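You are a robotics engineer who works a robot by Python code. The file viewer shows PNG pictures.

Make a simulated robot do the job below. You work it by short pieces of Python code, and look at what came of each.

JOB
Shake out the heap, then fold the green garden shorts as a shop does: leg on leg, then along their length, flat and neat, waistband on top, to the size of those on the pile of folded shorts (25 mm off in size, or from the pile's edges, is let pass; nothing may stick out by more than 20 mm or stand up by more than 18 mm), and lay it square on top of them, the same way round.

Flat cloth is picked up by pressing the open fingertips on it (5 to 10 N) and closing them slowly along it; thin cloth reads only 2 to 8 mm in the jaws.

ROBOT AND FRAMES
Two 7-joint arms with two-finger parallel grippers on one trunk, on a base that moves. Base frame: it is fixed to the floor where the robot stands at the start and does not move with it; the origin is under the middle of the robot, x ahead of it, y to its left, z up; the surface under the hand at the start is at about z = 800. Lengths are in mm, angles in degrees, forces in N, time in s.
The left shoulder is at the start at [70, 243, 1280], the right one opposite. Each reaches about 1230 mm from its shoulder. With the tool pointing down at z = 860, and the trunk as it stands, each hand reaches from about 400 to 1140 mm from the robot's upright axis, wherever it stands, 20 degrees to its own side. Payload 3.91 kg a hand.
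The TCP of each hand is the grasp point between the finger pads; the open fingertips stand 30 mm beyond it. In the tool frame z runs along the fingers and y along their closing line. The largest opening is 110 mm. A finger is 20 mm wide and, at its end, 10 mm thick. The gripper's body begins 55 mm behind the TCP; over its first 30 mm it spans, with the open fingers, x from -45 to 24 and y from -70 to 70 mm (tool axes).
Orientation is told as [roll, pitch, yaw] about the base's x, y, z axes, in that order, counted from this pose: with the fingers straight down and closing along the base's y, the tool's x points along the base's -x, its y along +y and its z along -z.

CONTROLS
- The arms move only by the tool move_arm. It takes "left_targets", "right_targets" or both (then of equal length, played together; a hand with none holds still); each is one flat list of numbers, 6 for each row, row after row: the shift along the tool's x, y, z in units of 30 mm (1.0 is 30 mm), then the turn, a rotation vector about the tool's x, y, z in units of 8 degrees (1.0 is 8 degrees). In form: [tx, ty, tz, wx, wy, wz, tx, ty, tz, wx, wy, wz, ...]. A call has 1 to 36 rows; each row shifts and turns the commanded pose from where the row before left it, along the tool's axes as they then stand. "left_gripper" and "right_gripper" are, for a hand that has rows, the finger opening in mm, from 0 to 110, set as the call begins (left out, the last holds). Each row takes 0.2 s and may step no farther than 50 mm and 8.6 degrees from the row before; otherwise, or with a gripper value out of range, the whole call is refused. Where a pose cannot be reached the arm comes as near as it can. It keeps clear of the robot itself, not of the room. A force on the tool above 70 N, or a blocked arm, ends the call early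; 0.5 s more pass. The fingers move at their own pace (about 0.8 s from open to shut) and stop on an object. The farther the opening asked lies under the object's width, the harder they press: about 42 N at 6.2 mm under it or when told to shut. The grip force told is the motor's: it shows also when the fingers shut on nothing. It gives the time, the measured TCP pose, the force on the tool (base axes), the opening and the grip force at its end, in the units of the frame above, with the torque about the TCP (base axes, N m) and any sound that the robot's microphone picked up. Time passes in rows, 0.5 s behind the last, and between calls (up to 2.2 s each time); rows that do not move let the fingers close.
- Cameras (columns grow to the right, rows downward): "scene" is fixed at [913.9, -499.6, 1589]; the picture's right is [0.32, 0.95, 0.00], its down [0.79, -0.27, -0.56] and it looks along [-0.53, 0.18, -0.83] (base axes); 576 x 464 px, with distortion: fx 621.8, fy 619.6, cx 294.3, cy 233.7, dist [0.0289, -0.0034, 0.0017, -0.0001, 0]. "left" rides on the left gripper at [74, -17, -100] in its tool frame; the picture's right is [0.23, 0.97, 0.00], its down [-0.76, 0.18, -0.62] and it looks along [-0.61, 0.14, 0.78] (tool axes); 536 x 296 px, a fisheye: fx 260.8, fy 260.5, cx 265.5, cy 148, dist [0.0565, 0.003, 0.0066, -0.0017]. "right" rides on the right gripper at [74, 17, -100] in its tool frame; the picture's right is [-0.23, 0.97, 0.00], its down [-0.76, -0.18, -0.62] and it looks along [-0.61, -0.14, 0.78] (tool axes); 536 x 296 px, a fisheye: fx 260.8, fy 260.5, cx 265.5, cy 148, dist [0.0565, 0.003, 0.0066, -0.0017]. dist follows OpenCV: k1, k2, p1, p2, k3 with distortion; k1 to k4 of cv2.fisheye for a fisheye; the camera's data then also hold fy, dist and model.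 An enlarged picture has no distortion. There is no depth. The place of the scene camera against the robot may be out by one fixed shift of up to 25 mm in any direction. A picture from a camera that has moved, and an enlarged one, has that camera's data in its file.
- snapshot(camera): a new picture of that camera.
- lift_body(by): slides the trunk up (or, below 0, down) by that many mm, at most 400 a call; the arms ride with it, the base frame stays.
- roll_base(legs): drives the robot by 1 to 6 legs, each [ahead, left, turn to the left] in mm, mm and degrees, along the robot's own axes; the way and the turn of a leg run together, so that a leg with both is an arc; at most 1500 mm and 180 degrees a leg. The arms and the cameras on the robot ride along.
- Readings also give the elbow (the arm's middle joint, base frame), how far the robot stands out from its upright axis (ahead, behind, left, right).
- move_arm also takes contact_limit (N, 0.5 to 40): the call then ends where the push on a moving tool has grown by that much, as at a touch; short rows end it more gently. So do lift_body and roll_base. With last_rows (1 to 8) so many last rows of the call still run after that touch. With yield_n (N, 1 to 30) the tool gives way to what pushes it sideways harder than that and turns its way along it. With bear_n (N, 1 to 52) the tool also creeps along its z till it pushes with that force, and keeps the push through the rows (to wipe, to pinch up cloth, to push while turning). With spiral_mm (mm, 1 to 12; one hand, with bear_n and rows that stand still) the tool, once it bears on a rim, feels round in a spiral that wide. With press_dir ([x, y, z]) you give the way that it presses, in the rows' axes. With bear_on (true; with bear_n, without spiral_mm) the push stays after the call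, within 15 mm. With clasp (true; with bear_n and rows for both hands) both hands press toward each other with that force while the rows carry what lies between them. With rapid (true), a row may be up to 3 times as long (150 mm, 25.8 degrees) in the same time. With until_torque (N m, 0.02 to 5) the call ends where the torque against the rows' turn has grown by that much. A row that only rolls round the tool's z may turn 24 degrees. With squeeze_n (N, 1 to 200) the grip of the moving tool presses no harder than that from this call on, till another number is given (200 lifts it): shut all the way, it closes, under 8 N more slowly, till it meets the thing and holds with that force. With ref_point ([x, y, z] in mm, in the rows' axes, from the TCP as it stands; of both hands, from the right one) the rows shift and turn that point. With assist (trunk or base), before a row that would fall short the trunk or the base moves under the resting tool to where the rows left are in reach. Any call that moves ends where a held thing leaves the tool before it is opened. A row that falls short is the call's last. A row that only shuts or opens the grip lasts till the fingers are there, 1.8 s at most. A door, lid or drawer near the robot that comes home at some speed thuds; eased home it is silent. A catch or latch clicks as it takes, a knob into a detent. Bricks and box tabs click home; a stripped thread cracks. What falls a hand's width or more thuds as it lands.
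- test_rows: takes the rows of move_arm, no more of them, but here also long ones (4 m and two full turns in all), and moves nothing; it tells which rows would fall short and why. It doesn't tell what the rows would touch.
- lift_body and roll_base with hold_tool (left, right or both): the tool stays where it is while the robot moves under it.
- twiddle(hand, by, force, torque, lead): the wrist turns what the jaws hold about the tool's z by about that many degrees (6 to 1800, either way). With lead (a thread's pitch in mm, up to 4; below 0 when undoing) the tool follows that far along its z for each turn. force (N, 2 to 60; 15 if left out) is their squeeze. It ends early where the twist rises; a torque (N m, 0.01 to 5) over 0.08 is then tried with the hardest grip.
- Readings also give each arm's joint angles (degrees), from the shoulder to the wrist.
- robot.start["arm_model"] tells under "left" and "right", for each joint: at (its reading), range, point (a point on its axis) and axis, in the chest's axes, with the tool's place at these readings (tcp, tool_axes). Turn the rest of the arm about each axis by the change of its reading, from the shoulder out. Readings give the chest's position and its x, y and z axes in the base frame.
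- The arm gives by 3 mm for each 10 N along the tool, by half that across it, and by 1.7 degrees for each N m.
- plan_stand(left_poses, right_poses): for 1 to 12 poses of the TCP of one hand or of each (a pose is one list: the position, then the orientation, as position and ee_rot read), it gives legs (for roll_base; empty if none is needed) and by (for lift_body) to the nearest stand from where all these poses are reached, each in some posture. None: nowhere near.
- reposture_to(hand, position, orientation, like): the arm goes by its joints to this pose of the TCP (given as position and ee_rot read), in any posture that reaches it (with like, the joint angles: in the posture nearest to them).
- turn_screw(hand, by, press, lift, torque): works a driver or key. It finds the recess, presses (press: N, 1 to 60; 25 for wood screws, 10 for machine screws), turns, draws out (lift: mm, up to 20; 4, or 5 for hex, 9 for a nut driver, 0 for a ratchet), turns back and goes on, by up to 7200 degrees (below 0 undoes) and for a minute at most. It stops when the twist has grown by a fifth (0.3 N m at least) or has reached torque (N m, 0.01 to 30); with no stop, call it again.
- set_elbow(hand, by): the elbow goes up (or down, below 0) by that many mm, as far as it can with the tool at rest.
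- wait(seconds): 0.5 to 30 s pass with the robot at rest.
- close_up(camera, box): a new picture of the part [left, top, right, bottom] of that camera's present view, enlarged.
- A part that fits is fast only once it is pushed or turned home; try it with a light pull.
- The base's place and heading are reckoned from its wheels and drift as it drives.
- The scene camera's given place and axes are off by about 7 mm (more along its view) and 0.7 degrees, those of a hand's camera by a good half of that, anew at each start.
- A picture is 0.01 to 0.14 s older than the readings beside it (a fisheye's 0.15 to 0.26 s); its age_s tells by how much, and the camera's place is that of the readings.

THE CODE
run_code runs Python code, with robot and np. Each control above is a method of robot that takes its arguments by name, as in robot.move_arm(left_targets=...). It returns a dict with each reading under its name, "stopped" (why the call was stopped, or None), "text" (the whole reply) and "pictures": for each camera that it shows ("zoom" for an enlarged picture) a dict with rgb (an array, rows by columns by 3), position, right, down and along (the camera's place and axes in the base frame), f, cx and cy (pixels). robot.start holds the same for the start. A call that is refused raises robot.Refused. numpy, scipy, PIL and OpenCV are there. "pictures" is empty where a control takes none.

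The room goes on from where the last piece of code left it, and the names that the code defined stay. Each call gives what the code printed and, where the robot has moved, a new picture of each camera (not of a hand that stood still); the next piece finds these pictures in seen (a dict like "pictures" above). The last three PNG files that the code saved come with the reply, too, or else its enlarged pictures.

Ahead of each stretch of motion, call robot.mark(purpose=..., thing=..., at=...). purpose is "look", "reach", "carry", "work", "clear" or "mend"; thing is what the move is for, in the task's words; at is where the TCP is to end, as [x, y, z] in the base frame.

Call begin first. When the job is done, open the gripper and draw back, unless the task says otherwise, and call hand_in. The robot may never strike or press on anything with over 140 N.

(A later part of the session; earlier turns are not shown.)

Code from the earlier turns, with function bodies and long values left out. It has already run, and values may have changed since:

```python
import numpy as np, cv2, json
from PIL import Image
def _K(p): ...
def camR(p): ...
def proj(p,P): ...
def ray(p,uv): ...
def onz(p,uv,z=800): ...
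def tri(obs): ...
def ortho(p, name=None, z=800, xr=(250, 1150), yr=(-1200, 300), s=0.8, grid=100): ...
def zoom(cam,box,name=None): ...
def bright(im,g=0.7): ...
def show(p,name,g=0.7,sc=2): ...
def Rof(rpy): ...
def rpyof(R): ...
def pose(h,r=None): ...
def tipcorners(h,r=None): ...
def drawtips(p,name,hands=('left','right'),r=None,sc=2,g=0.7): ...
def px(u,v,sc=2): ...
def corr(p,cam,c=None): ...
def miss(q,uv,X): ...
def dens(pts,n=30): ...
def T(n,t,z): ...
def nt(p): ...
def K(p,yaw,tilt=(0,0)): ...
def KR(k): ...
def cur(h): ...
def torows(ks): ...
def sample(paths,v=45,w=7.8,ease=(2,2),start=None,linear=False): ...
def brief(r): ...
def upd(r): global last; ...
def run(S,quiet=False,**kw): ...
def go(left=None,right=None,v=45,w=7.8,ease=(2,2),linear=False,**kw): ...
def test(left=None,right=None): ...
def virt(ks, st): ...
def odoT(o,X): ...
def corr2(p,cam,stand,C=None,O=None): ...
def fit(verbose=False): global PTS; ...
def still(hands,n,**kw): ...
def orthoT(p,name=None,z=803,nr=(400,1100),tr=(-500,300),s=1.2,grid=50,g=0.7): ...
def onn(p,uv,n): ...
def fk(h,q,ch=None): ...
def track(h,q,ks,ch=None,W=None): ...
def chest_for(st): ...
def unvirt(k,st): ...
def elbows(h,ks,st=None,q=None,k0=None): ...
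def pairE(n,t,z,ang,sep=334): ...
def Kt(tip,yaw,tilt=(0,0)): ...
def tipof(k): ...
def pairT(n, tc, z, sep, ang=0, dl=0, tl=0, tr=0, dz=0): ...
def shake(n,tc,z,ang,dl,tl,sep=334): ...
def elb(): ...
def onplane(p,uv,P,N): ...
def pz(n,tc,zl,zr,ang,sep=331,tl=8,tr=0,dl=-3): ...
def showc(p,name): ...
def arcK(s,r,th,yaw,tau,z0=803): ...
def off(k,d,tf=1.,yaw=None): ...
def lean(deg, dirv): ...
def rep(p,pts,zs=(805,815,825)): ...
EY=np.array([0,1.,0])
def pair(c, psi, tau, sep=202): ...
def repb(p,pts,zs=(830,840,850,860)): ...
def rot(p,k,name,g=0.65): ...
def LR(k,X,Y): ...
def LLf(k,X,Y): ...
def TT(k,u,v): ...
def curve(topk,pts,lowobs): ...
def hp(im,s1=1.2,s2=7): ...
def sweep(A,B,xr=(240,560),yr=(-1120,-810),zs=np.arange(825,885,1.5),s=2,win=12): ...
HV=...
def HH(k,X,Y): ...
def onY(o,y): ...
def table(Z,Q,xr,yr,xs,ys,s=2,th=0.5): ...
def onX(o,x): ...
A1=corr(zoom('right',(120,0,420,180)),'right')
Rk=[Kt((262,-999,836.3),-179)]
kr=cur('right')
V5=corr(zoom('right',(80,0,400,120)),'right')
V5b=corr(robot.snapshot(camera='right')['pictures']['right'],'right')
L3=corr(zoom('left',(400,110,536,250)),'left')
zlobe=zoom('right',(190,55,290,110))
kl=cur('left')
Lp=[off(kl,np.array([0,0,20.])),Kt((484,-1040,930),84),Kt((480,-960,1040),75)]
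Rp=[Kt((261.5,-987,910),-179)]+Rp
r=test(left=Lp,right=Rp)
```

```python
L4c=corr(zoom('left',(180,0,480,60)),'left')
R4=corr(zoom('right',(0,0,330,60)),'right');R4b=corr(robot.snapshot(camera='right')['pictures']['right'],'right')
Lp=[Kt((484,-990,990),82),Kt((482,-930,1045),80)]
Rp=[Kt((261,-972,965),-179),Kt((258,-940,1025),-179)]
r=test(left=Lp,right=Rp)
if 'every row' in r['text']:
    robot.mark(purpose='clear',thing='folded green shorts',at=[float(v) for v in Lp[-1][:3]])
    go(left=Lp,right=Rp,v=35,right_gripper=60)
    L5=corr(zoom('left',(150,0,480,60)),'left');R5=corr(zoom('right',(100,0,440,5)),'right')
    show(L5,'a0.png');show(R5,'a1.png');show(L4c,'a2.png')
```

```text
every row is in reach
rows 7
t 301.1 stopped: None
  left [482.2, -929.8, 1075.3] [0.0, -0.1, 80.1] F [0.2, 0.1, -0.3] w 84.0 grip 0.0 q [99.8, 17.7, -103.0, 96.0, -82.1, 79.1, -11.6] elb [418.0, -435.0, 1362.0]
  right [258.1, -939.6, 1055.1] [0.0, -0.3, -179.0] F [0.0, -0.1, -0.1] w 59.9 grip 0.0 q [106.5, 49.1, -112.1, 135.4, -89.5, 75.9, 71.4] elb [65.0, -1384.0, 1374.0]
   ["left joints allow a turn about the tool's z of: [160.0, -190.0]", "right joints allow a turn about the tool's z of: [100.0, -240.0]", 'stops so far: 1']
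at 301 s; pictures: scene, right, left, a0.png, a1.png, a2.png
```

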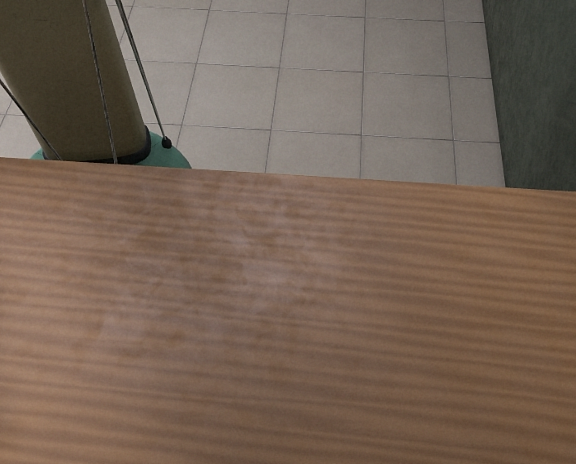

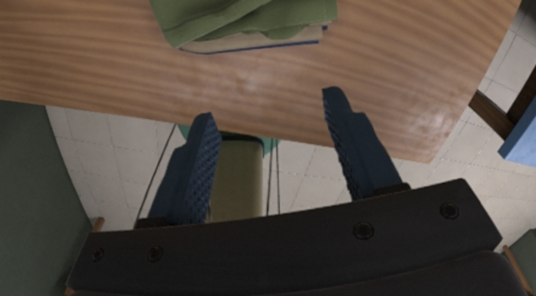

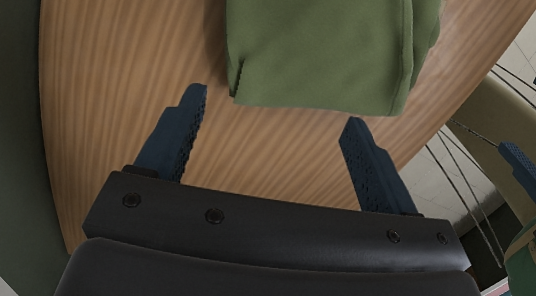

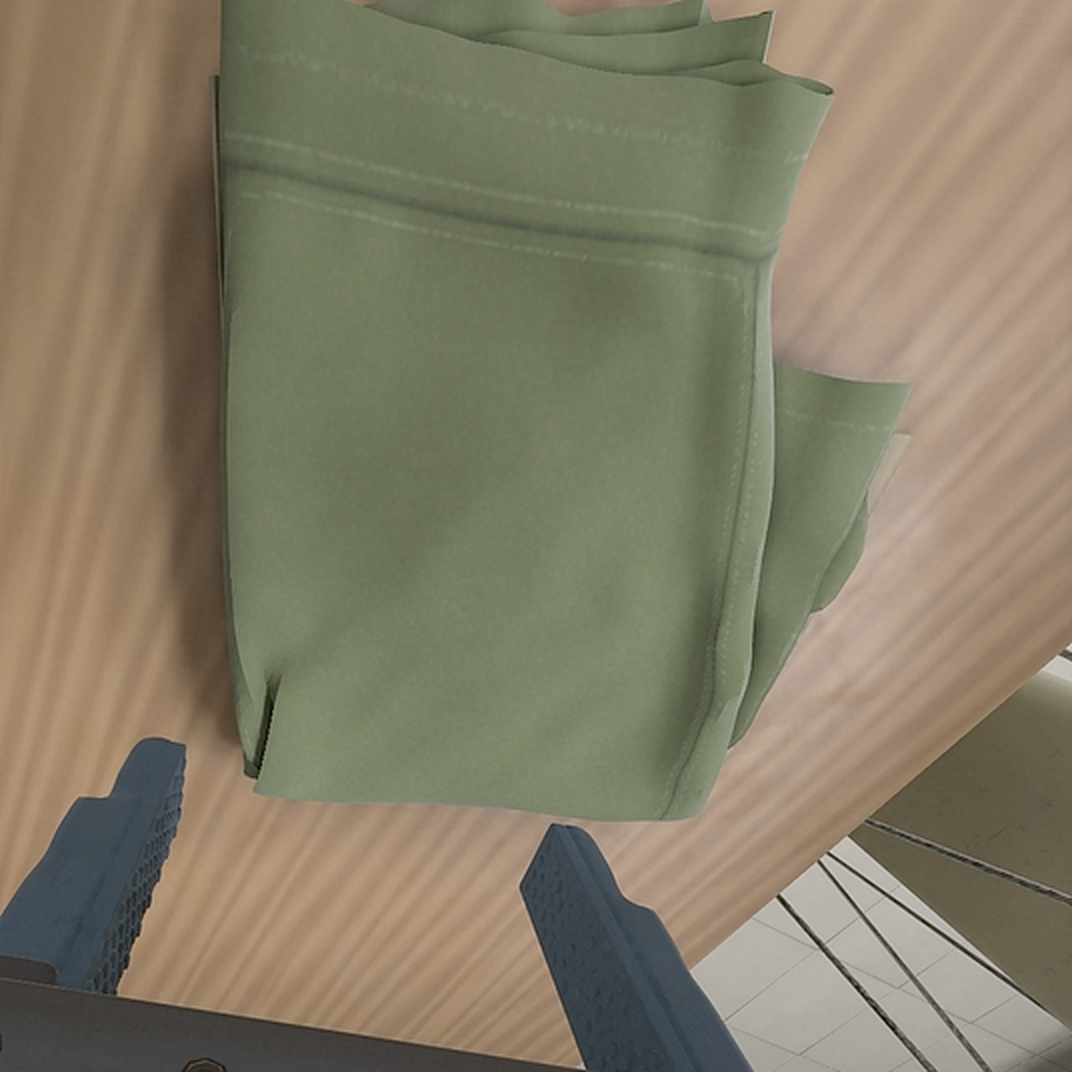

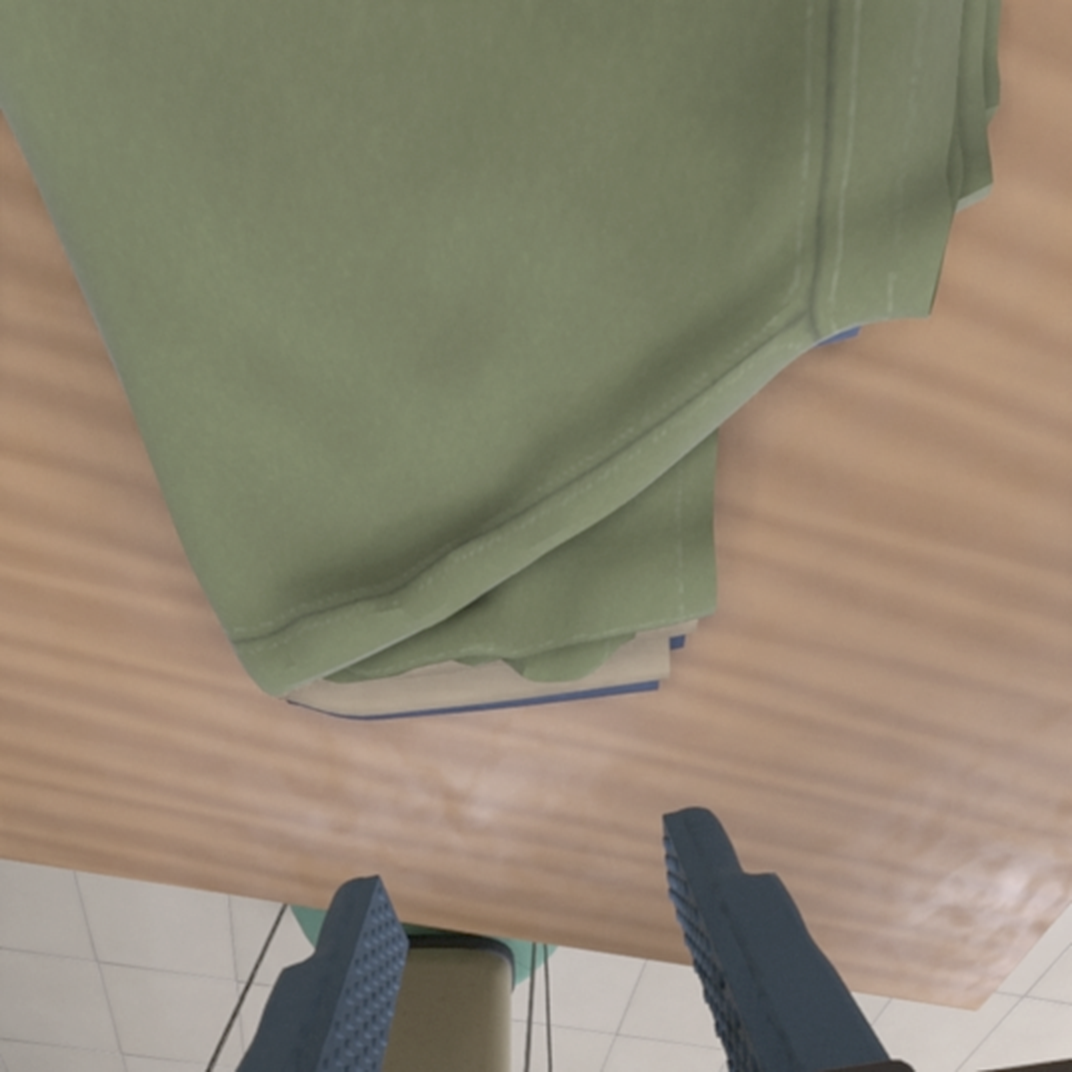

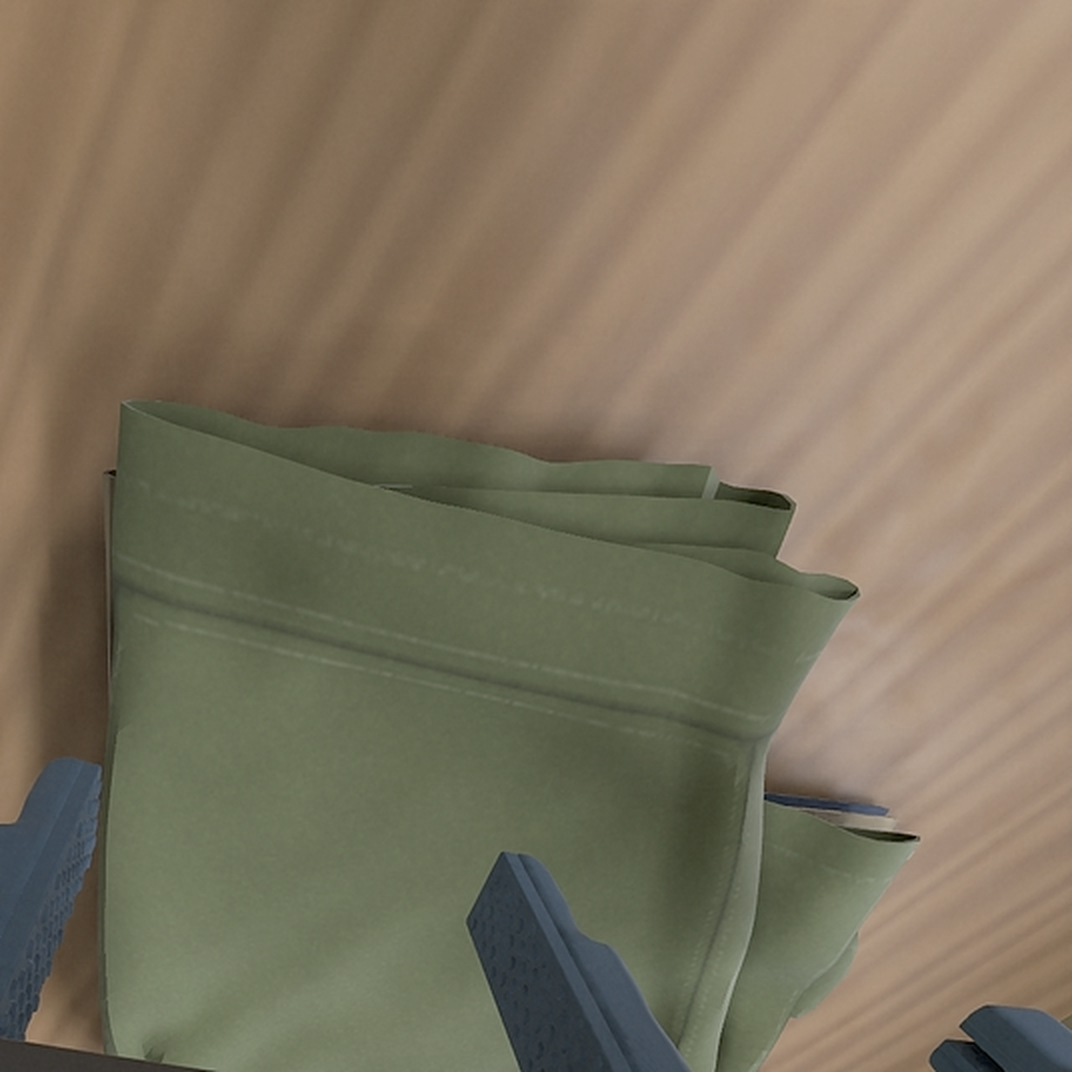

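```python
L6=corr(zoom('left',(130,0,500,2)),'left')
L7=corr(zoom('left',(210,0,350,130)),'left');L8=corr(zoom('left',(310,0,450,140)),'left')
R6=corr(zoom('right',(130,0,270,40)),'right');R7=corr(zoom('right',(220,0,360,20)),'right')
im=ortho(L6,None,846,(215,575),(-1140,-790),2.9,25)
Image.fromarray(bright(im,0.7)).save('a0.png')
for nm,o in {'top waist near':[(L5,px(834,93)),(R5,px(930,316)),(L4c,px(860,594))],'low waist near':[(L5,px(773,12)),(R5,px(991,186)),(L4c,px(795,505))],
 'junction':[(L5,px(757,262)),(R5,px(815,310))],'hem corner':[(L5,px(909,384)),(R5,px(716,612)),(L4c,px(920,838))],'pile corner':[(L5,px(910,435)),(R5,px(668,677))],
 'seam@fold':[(L5,px(662,819)),(R5,px(234,640))],'fold tip':[(L5,px(703,815)),(R5,px(275,695))],'kink':[(L5,px(708,705)),(R5,px(400,590))],
 'far waist':[(L4c,px(121,404)),(L4,proj(L4,onz(L4c,px(121,404),850))[0])]}.items(): print(nm,*tri(o))
xr=(230,560);yr=(-1120,-800)
for A,B,xs in ((L5,R5,range(420,250,-12)),(L5,L4c,range(545,380,-15)),(L7,L4,range(545,400,-15))):
    Z,Q=sweep(A,B,xr,yr,np.arange(828,880,1.),2,8);table(Z,Q,xr,yr,xs,range(-825,-1115,-15),th=0.45)
```

```text
top waist near [  337.3 -1091.2   847.9] [1.6, 2.2, 0.5]
low waist near [  362.9 -1107.3   842.7] [1.5, 1.5, 0.2]
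junction [  346.3 -1052.    853.3] [2.5, 2.5]
hem corner [  262.9 -1022.2   840.4] [2.3, 2.8, 0.7]
pile corner [  230.8 -1006.2   809.1] [2.1, 2.1]
seam@fold [ 295.1 -824.1  850.3] [1.5, 1.5]
fold tip [ 271.1 -828.8  848.4] [3.2, 3.2]
kink [ 299.8 -896.6  857.3] [3.9, 3.9]
far waist [  512.2 -1111.9   971.9] [0.0, 0.0]
      825  840  855  870  885  900  915  930  945  960  975  990 1005 1020 1035 1050 1065 1080 1095 1110
420    843  867    .    .    .    .    .    .    .    .    .    .    .    .    .    .    .    .    .    .
408    862  866    .    .    .    .    .    .    .    .    .  855    .    .    .    .    .    .    .    .
396    864  868    .    .    .    .    .    .    .    .    .    .    .    .  859  861    .    .    .    .
384    868  873    .    .    .    .    .    .    .    .    .    .    .    .  863  864  864  856  849    .
372    879  878    .    .    .    .    .    .    .    .    .    .    .    .  841  869    .  844  842    .
360      .  869    .    .    .    .    .  843    .    .    .    .    .  840  842  872  874  849    .    .
348      .  879    .    .    .    .    .    .    .    .  848  841  845  844  848    .    .    .  863    .
336    865  873    .    .    .    .    .  860  848    .  845  848  850  849  848    .    .  862  862    .
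324    861  868    .    .  836  839  840  840  838  847  848  849    .  837  835  875  876  837  864    .
312    873  870  847  848  855  844  849  851  848  848  846  843  840  838  863  841  871  844  875    .
300    863  847  852  855  855  852  850  848  845  845  845  843  840  860  829  862  864  867  871    .
288    858  847    .    .    .  851  848  845  844  844  843  845    .  861  873  828  828  860  863    .
276    879  848  875  847  848  850  849  844  841    .    .    .    .    .  849  876  872  828  828    .
264    874  875  847  843  845  850  879  843  838  840  842    .  866  860  840  844  845  837  835    .
252    871  873  874    .    .    .    .    .  837  836    .  864  834  857  861  837  842    .    .    .
      825  840  855  870  885  900  915  930  945  960  975  990 1005 1020 1035 1050 1065 1080 1095 1110
545      .    .    .  828  840  851  850  851  846  838  849  828  828  828  828  828    .    .  828    .
530      .    .    .  829  846  854  855  855  854  854  851  851  840  848  847  872  840  830  828    .
515      .    .    .    .    .  855  852  852  852  851  849  849  849  848  847  843  843  843    .    .
500      .    .    .    .  849  854  849    .    .  847  846  846  848  846  845  842  843  844  841    .
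485      .    .    .    .    .  852  849  845  845  846  845  845  847  845  843  843  843  844  843    .
470      .    .    .    .    .    .  847  846  845  845  846    .  845  843  841  842  843  845  840    .
455      .    .    .    .    .  848  846    .  847  846    .  846  845    .  840  842  844  845  839    .
440      .    .    .    .    .    .  846  845  846  847    .  846  845  843  840  842  845  845  838    .
425      .    .    .    .    .  849  847  844  845    .  846  846  844  842  841  843  845  844  836    .
410      .    .    .    .    .    .  847  846  845    .    .    .  835  842  842  845  846  844  836    .
395      .    .    .    .    .    .    .    .    .    .    .    .    .  844  845  848  848  844  835    .
      825  840  855  870  885  900  915  930  945  960  975  990 1005 1020 1035 1050 1065 1080 1095 1110
545    843    .    .  828  839  851  854  854  851  857    .    .    .    .    .    .    .    .    .    .
530      .  874    .  828  842  855  856  855  854  853    .    .    .    .    .    .    .    .    .    .
515      .    .    .    .    .  851  852  852  852  850    .    .    .    .    .    .    .    .    .    .
500      .    .    .    .    .  840  848  846  847  847    .    .    .    .    .    .    .    .    .    .
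485      .  874    .    .    .  852  849  845  845  845    .    .    .    .    .    .    .    .    .    .
470      .    .    .    .    .  847  846  846  845  845    .    .    .    .    .    .    .    .    .    .
455      .    .    .    .    .  848  845  846  847  846    .    .    .    .    .    .    .    .    .    .
440      .    .    .    .    .  848  846  845  846  846    .    .    .    .    .    .    .    .    .    .
425      .    .    .    .    .  848  846  845  844  845  854    .    .    .    .    .    .    .    .    .
410      .    .    .    .    .    .  847  845    .    .    .    .    .    .    .    .    .    .    .    .
at 301 s; pictures: a0.png
```

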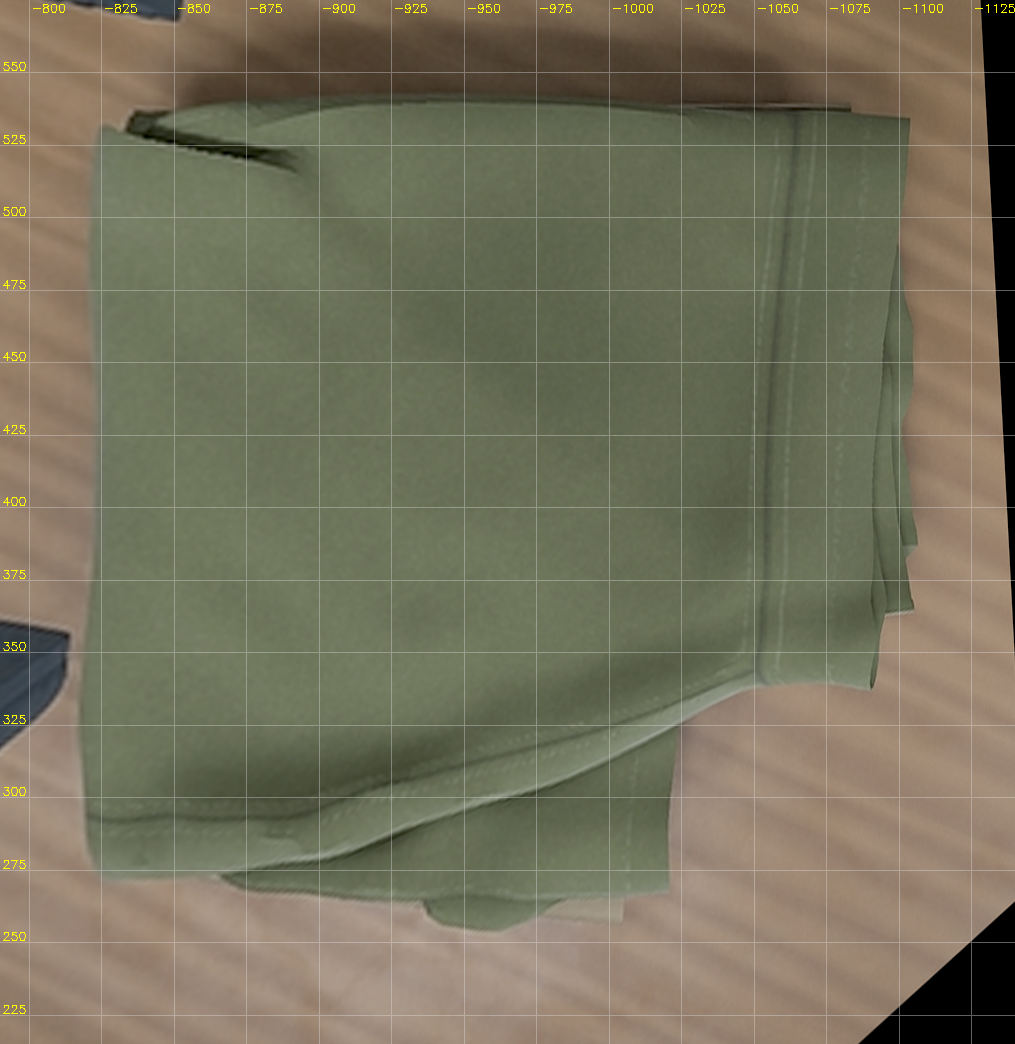

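```python
show(L6,'a0.png');show(R6,'a1.png');show(L8,'a2.png')
def green_mask(p):
    im=p['rgb'].astype(int);return (im[...,1]>im[...,0]+2)&(im[...,1]>im[...,2]+6)
def fold_line(p,z,xs):
    o=[]
    for x in xs:
        ys=np.arange(-790,-860,-0.25);P=np.c_[np.full(len(ys),x),ys,np.full(len(ys),z)];U=proj(p,P)
        ok=(U[:,0]>0)&(U[:,1]>0)&(U[:,0]<p['rgb'].shape[1]-1)&(U[:,1]<p['rgb'].shape[0]-1)
        m=cv2.medianBlur(green_mask(p).astype(np.uint8),3);g=np.array([m[int(round(v)),int(round(u))] if k else 0 for (u,v),k in zip(U,ok)])
        i=g.argmax();o.append(ys[i] if g.any() and i>0 and ok[i-1] else np.nan)
    return np.array(o)
xs=np.arange(280,530,20)
print(xs)
for nm,p in (('L6',L6),('L7',L7),('L8',L8),('R5',R5),('R6',R6),('R4',R4)):
    print(nm,p['position'].round(),fold_line(p,845,xs).round(1))
```

```text
[280 300 320 340 360 380 400 420 440 460 480 500 520]
L6 [  493. -1007.  1175.] [-822.5 -820.  -818.8 -819.2 -821.2 -823.2 -823.8 -824.  -824.5 -823.2
 -822.2 -822.5 -823. ]
L7 [  493. -1007.  1175.] [   nan    nan    nan    nan -819.5 -821.8 -822.  -822.2 -822.8 -821.
 -820.5 -820.8 -822. ]
L8 [  493. -1007.  1175.] [-820.5 -818.8 -817.  -817.8 -819.5 -821.5 -822.2 -822.2    nan    nan
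    nan    nan    nan]
R5 [ 332. -953. 1147.] [-824.8 -822.8 -821.2 -822.2 -823.8 -825.5 -826.  -826.2    nan    nan
    nan    nan    nan]
R6 [ 332. -953. 1147.] [-823.8 -821.8 -820.5 -821.2 -823.     nan    nan    nan    nan    nan
    nan    nan    nan]
R4 [  335. -1003.  1024.] [-821.5 -821.2 -818.8 -819.  -820.  -822.5 -824.     nan    nan    nan
    nan    nan    nan]
at 301 s; pictures: a0.png, a1.png, a2.png
```

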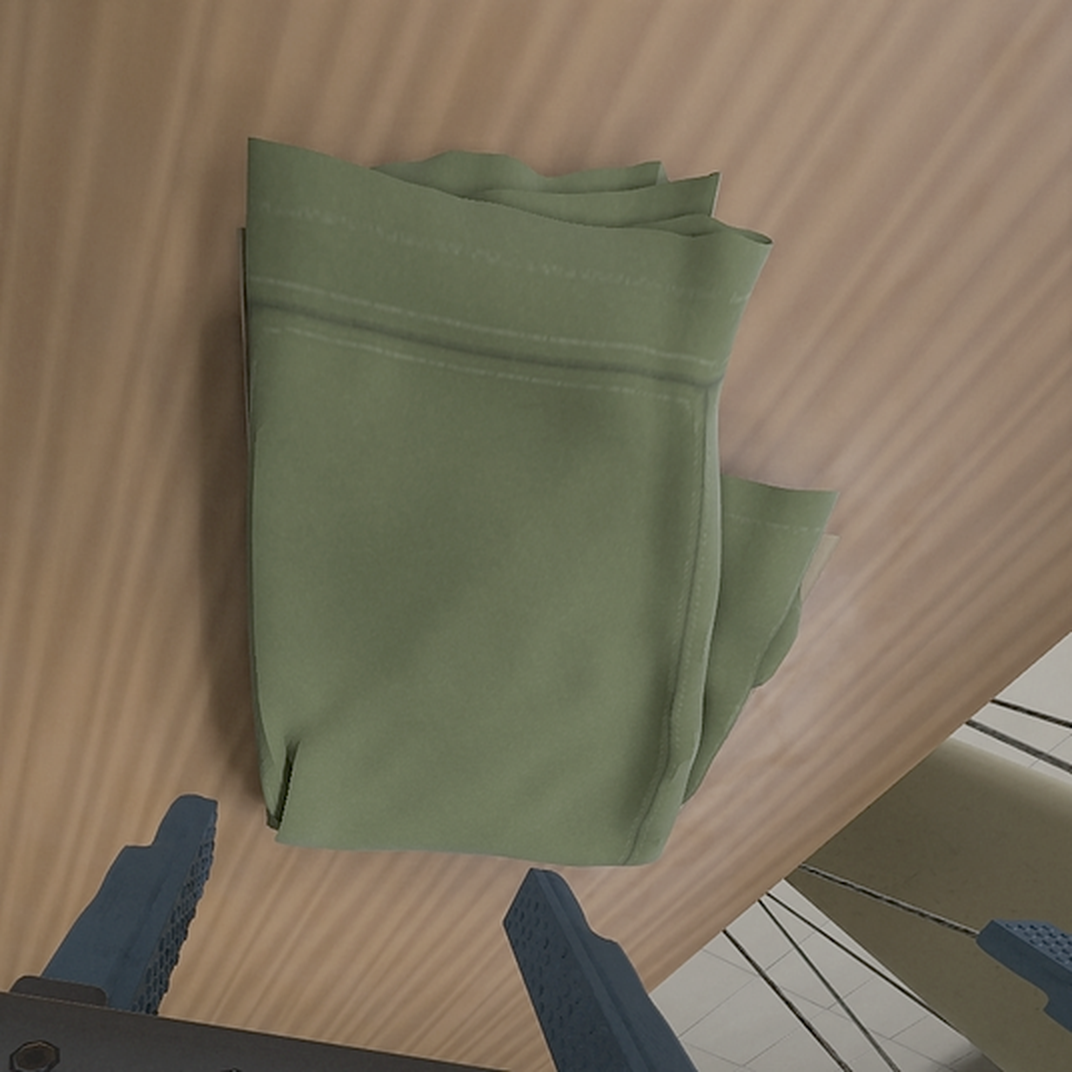

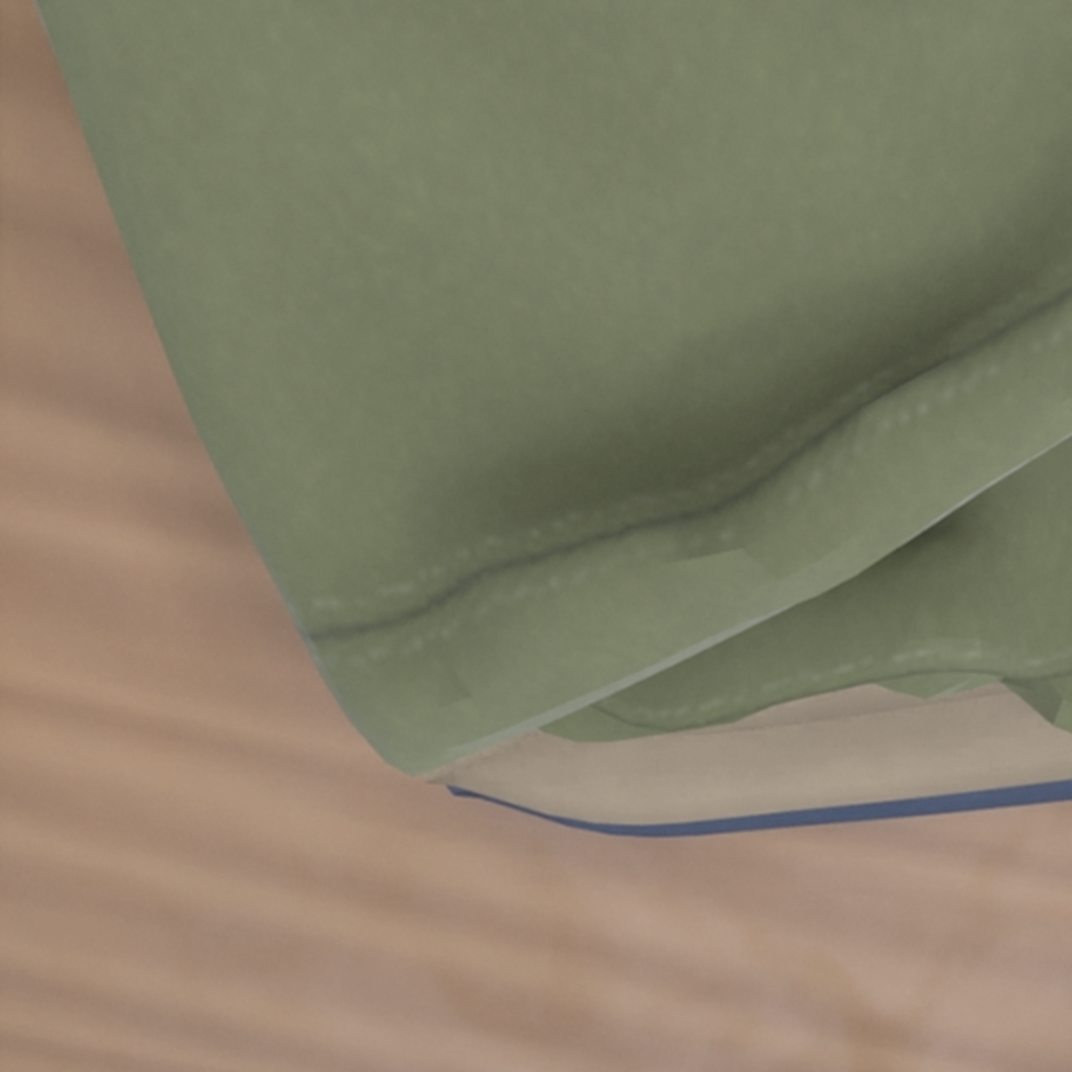

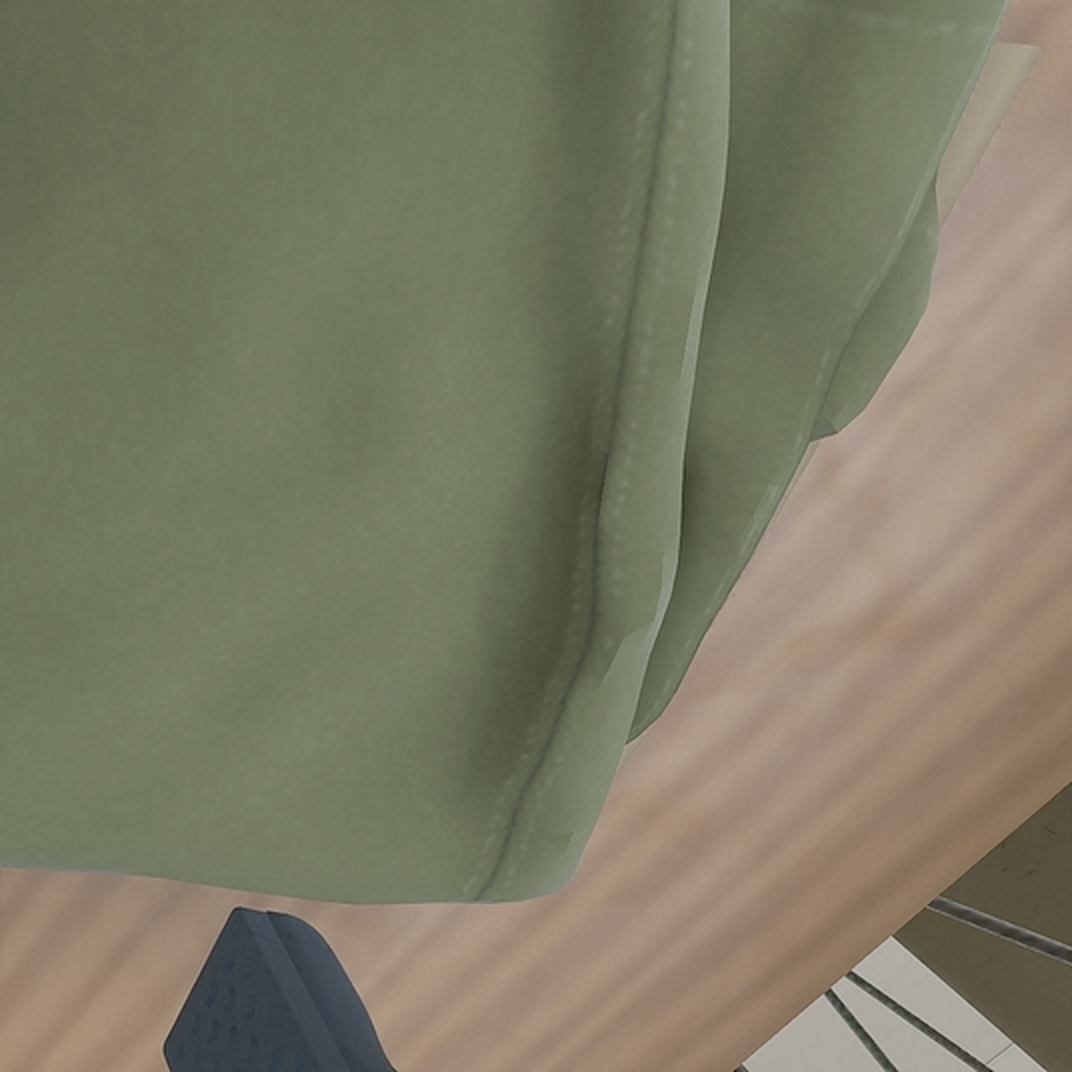

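```python
for nm,o in {'notch':[(L6,px(660,162)),(L4c,px(712,466))],'far corner':[(L6,px(249,138)),(L4c,px(121,404))],'bulge':[(L6,px(475,152)),(L4c,px(420,433))],
 'low corner':[(L6,px(720,173)),(L4c,px(795,505))],'top corner':[(L6,px(773,241)),(L4c,px(860,594))],'pile far':[(L6,px(241,229)),(L4c,px(105,473))],'hem':[(L6,px(837,492)),(L4c,px(920,838))],
 'junction':[(L6,px(706,386)),(L4c,px(748,740))],'crease':[(L6,px(298,740)),(L4c,px(163,1043))]}.items(): print(nm,*tri(o))
print('pile far @825',onz(L6,px(241,229),825).round(1),onz(L4c,px(105,473),825).round(1))
print('pile hem corner',onz(R5,px(668,677),817).round(1),onz(L6,px(838,537),817).round(1),'fold corner',onz(R6,px(428,777),824).round(1))
repb(R5,{'lobe':(560,681),'leg mid':(600,640),'leg':(420,668),'hem corner':(716,612)},zs=(835,842))
```

```text
notch [  380.6 -1112.2   826.8] [0.5, 0.5]
far corner [  535.2 -1106.3   836.3] [0.1, 0.1]
bulge [  455.  -1110.2   825.2] [3.8, 3.8]
low corner [  361.8 -1107.1   839.7] [0.5, 0.5]
top corner [  337.6 -1090.5   847.3] [0.4, 0.4]
pile far [  542.3 -1089.4   818.2] [0.5, 0.5]
hem [  263.5 -1021.1   840.1] [0.8, 0.8]
junction [  347.3 -1050.2   851.3] [0.3, 0.3]
crease [ 515.9 -893.6  848.8] [0.3, 0.3]
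pile far @825 [[  540.9 -1087.8   825. ]] [[  541.5 -1090.2   825. ]]
pile hem corner [[  232.3 -1007.    817. ]] [[  237.  -1003.8   817. ]] fold corner [[ 264.  -823.7  824. ]]
lobe [(246, -956), (248, -956)]
leg mid [(259, -976), (261, -975)]
leg [(265, -895), (266, -897)]
hem corner [(260, -1026), (262, -1024)]
at 301 s; pictures: none, as the robot has not moved
```

```python
LN=lean(60,EY)
Rp=[Kt((330,-1060,985),-179.5,lean(25,EY)),Kt((420,-1140,890),-180,lean(52,EY)),Kt((435,-1132,840),-180,LN)]
Ri=[Kt((435,-1115,836),-180,LN),Kt((435,-1086,836),-180,LN)]
r=test(right=Rp+Ri+[Kt((438,-1068,848),-180,LN)])
if 'every row' in r['text']:
    robot.mark(purpose='reach',thing='waistband of the folded green shorts',at=[float(v) for v in Ri[-1][:3]])
    go(right=Rp,v=38,w=7,right_gripper=38)
    HV['h']=corr(zoom('right',(120,0,400,200)),'right');rot(HV['h'],-1,'a0.png',0.55)
    HV['i']=corr(zoom('right',(100,0,400,2)),'right');rot(HV['i'],-1,'a1.png',0.55)
```

```text
every row is in reach
rows 13
t 304.1 stopped: None
  left [482.0, -930.0, 1075.6] [0.0, -0.1, 80.1] F [0.3, -0.3, -0.1] w 84.0 grip 0.0 q [99.9, 17.9, -102.9, 96.2, -82.1, 79.1, -11.6] elb [418.0, -433.0, 1362.0]
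  right [435.8, -1157.6, 856.2] [-60.1, 0.4, 180.0] F [0.0, -0.4, -0.2] w 38.1 grip 0.1 q [71.9, 58.2, -98.8, 85.6, -31.0, 62.4, -15.1] elb [-14.0, -1423.0, 1176.0]
   ["right joints allow a turn about the tool's z of: [210.0, -170.0]", 'stops so far: 1']
at 304 s; pictures: scene, right, a0.png, a1.png
```

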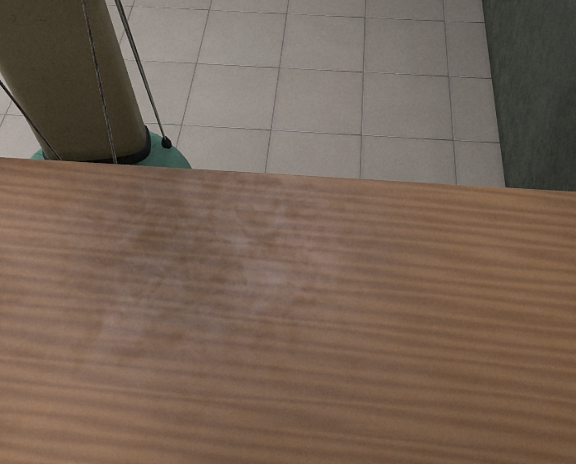

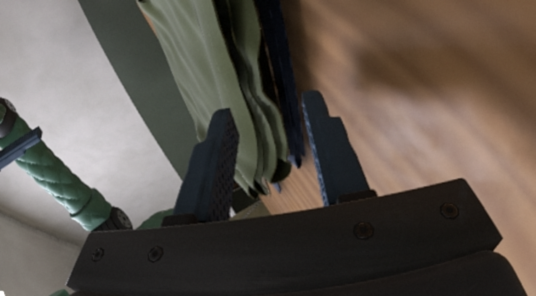

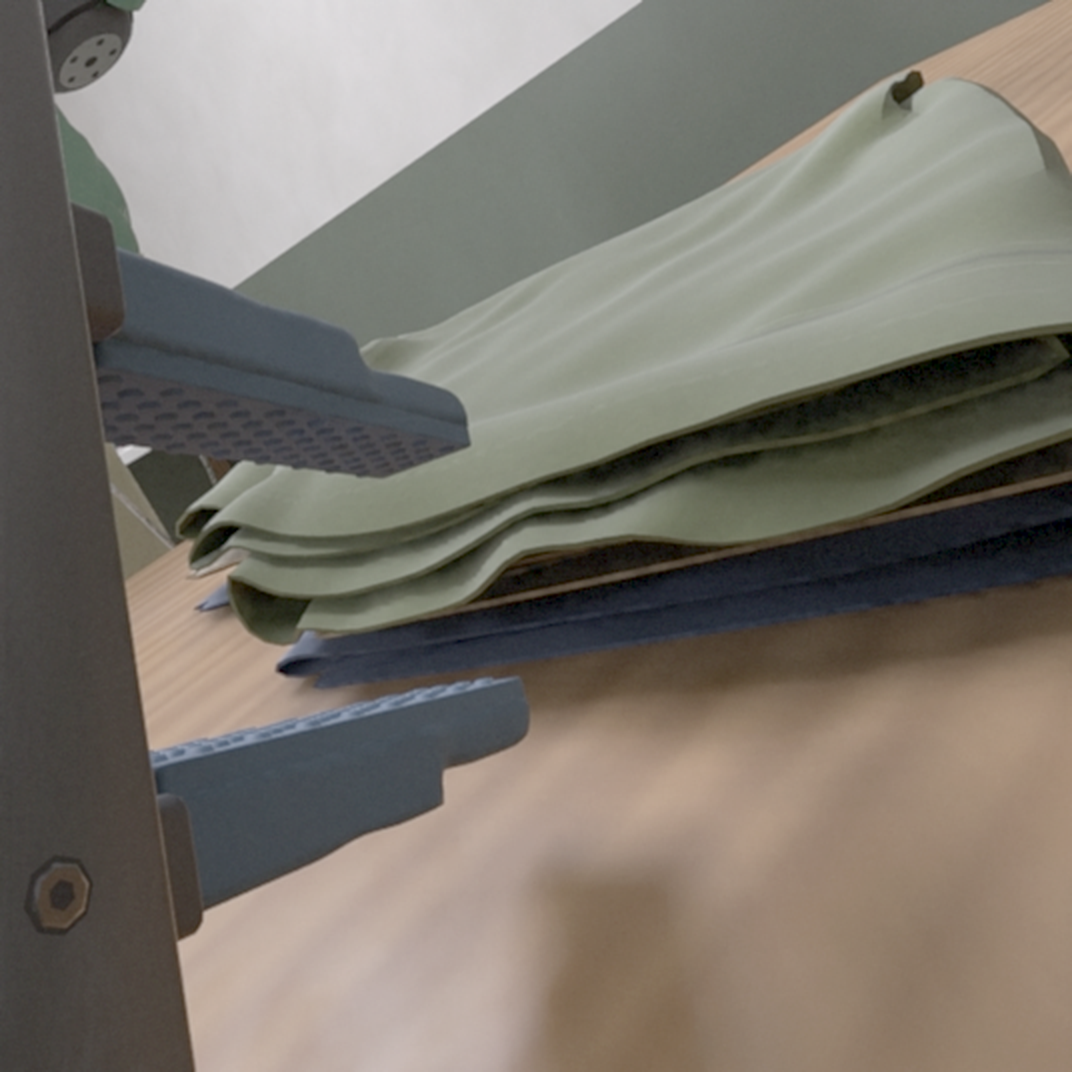

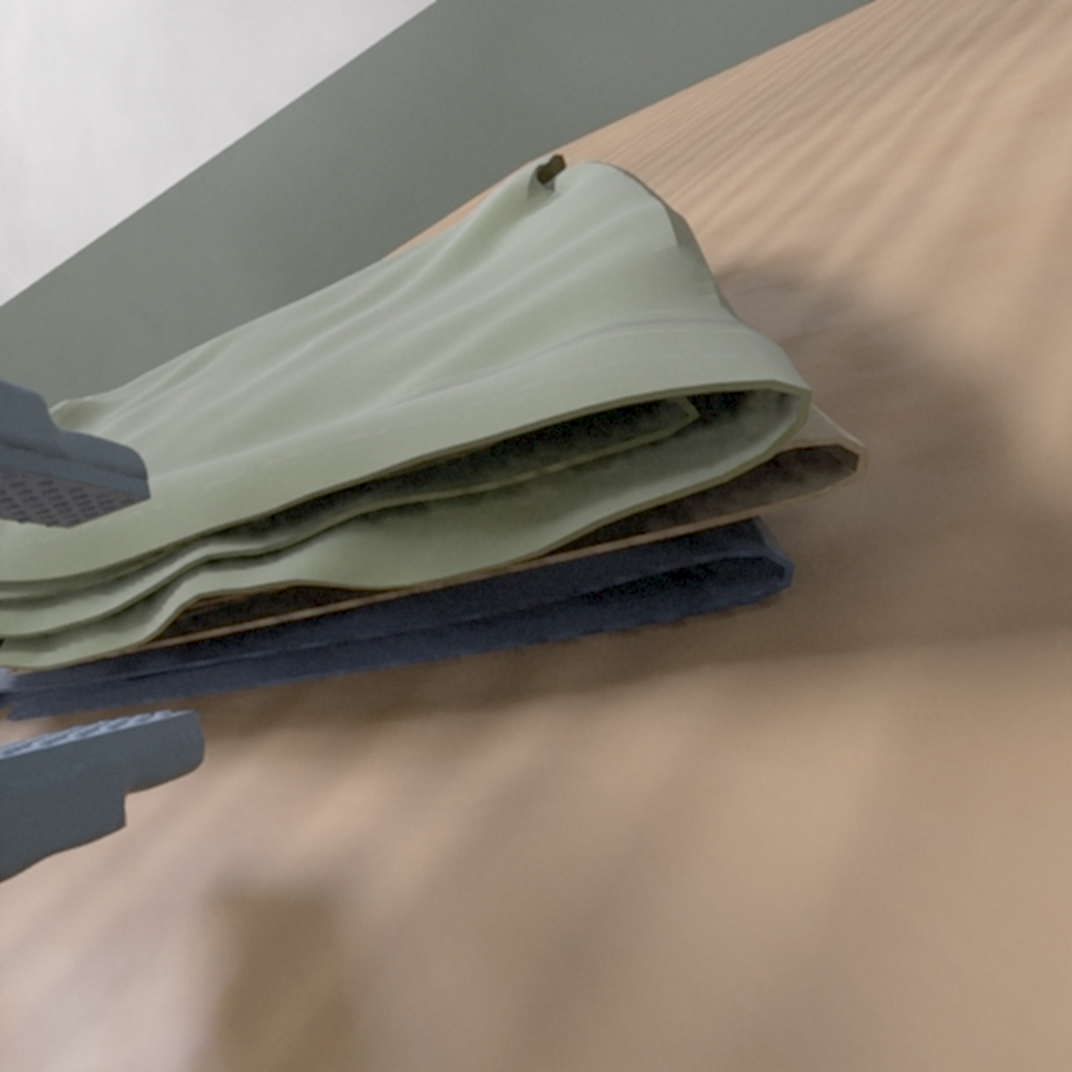

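```python
for X,Y in[(400,622),(480,592),(520,556),(630,541),(700,545),(800,535),(900,505)]:print('low',onY(HH('h',X,Y),-1108))
for X,Y in[(350,535),(530,485),(700,425)]:print('top',onY(HH('h',X,Y),-1092))
print('far fold corner',[onY(HH('h',912,70),y) for y in(-825,-850,-880)],'far rim',[onY(HH('h',965,80),y) for y in(-900,-950)])
print('fold mid',[onY(HH('h',650,222),y) for y in(-835,)],'near',[onY(HH('h',385,338),y) for y in(-840,-900)])
Ri=[Kt((436,-1115,836),-180,LN),Kt((436,-1087,836),-180,LN)]
go(right=Ri,v=10,ease=(1,1),contact_limit=3.5)
HV['j']=corr(zoom('right',(160,0,380,200)),'right');rot(HV['j'],-1,'a0.png',0.55)
```

```text
low [  405.5 -1108.    822.4]
low [  427.2 -1108.    825.2]
low [  438.8 -1108.    830.8]
low [  459.8 -1108.    828.5]
low [  470.8 -1108.    824.7]
low [  485.9 -1108.    822.5]
low [  500.1 -1108.    823.9]
top [  392.3 -1092.    839.9]
top [  439.5 -1092.    838.8]
top [  474.  -1092.    840.3]
far fold corner [array([ 526.1, -825. ,  862.1]), array([ 525.1, -850. ,  863.8]), array([ 523.9, -880. ,  865.8])] far rim [array([ 534.5, -900. ,  857.6]), array([ 530.8, -950. ,  862.3])]
fold mid [array([ 425.5, -835. ,  853.4])] near [array([ 283.6, -840. ,  858. ]), array([ 317. , -900. ,  862.8])]
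rows 6
t 306.7 stopped: None
  left [482.2, -930.0, 1075.3] [0.0, -0.2, 80.1] F [0.0, -0.3, 0.0] w 84.0 grip 0.0 q [99.9, 17.9, -103.0, 96.1, -82.1, 79.1, -11.6] elb [418.0, -434.0, 1362.0]
  right [436.2, -1112.9, 850.6] [-60.2, -0.2, 179.9] F [-0.3, -0.3, -0.3] w 38.1 grip 0.1 q [71.2, 56.7, -98.8, 88.5, -32.1, 58.6, -12.4] elb [-2.0, -1416.0, 1168.0]
   ["right joints allow a turn about the tool's z of: [210.0, -170.0]", 'stops so far: 1']
at 307 s; pictures: scene, right, a0.png
```

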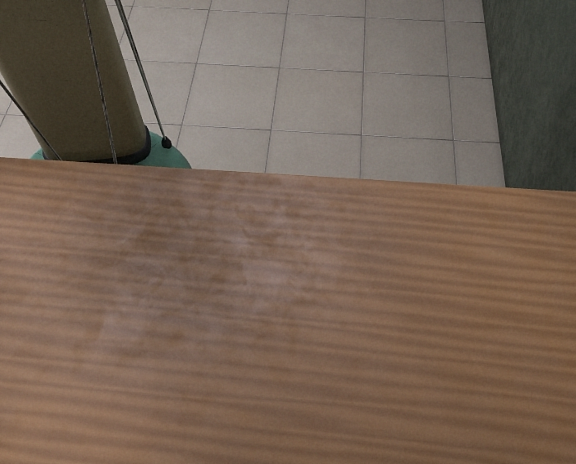

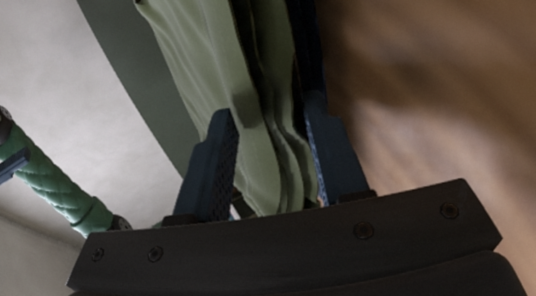

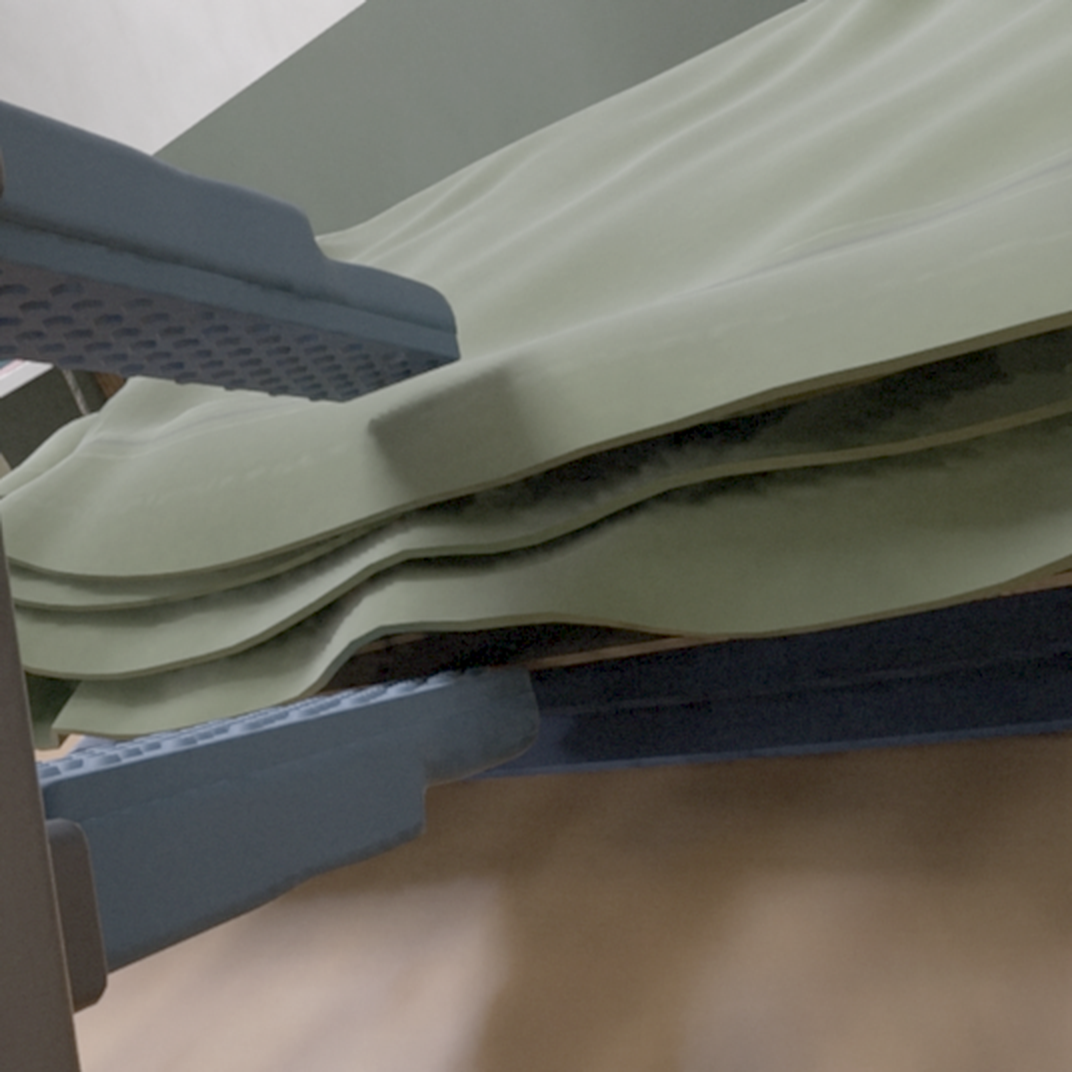

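```python
robot.mark(purpose='work',thing='ease the waistband of the folded green shorts in to the pile\'s edge',at=[440.,-1094.,862.])
go(right=[Kt((436,-1087,847),-180,LN),Kt((436,-1081,849),-180,LN)],v=7,ease=(1,1))
still(['right'],5,right_gripper=0,squeeze_n=14)
B0=corr(zoom('left',(130,0,500,2)),'left')
go(right=[Kt((440,-1066,845),-180,LN)],v=3.5,ease=(1,1))
B1=corr(zoom('left',(130,0,500,2)),'left')
Image.fromarray(bright(np.hstack([ortho(B,None,842,(230,570),(-1130,-795),2.1,25) for B in(L6,B1)]),0.7)).save('a0.png')
HV['k']=corr(zoom('right',(100,0,400,60)),'right');rot(HV['k'],-1,'a1.png',0.55)
```

```text
rows 4
t 307.9 stopped: None
  left [482.3, -929.9, 1075.2] [0.0, -0.1, 80.1] F [0.0, -0.2, -0.2] w 84.0 grip 0.1 q [99.9, 17.9, -103.0, 96.1, -82.1, 79.1, -11.6] elb [418.0, -434.0, 1362.0]
  right [437.1, -1107.2, 864.9] [-59.7, 0.1, -179.6] F [-0.3, -0.8, -0.3] w 38.1 grip 0.1 q [72.4, 56.9, -98.7, 89.8, -33.0, 58.5, -11.0] elb [-2.0, -1418.0, 1175.0]
   ["right joints allow a turn about the tool's z of: [210.0, -170.0]", 'stops so far: 1']
t 311.2 stopped: None
  left [482.2, -929.9, 1075.3] [0.0, -0.2, 80.1] F [0.2, -0.2, -0.1] w 84.0 grip 0.1 q [99.9, 17.9, -103.0, 96.2, -82.1, 79.1, -11.6] elb [418.0, -433.0, 1362.0]
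  right [436.6, -1106.8, 864.8] [-59.9, 0.0, -179.5] F [-0.3, -0.6, -0.3] w 5.7 grip 14.8 q [72.2, 56.9, -98.5, 89.8, -32.9, 58.6, -11.0] elb [-3.0, -1418.0, 1174.0]
   ["right joints allow a turn about the tool's z of: [210.0, -170.0]", 'stops so far: 1']
rows 6
t 312.6 stopped: None
  left [482.2, -930.0, 1075.3] [0.0, -0.1, 80.1] F [0.1, -0.2, -0.2] w 84.0 grip 0.1 q [99.9, 17.9, -103.0, 96.2, -82.1, 79.1, -11.6] elb [418.0, -434.0, 1362.0]
  right [439.8, -1093.6, 860.6] [-59.9, 0.0, 180.0] F [-0.4, -1.9, 0.7] w 5.7 grip 14.6 q [72.4, 56.1, -99.3, 90.1, -32.6, 56.9, -10.7] elb [4.0, -1414.0, 1173.0]
   ["right joints allow a turn about the tool's z of: [210.0, -170.0]", 'stops so far: 1']
at 313 s; pictures: scene, right, a0.png, a1.png
```

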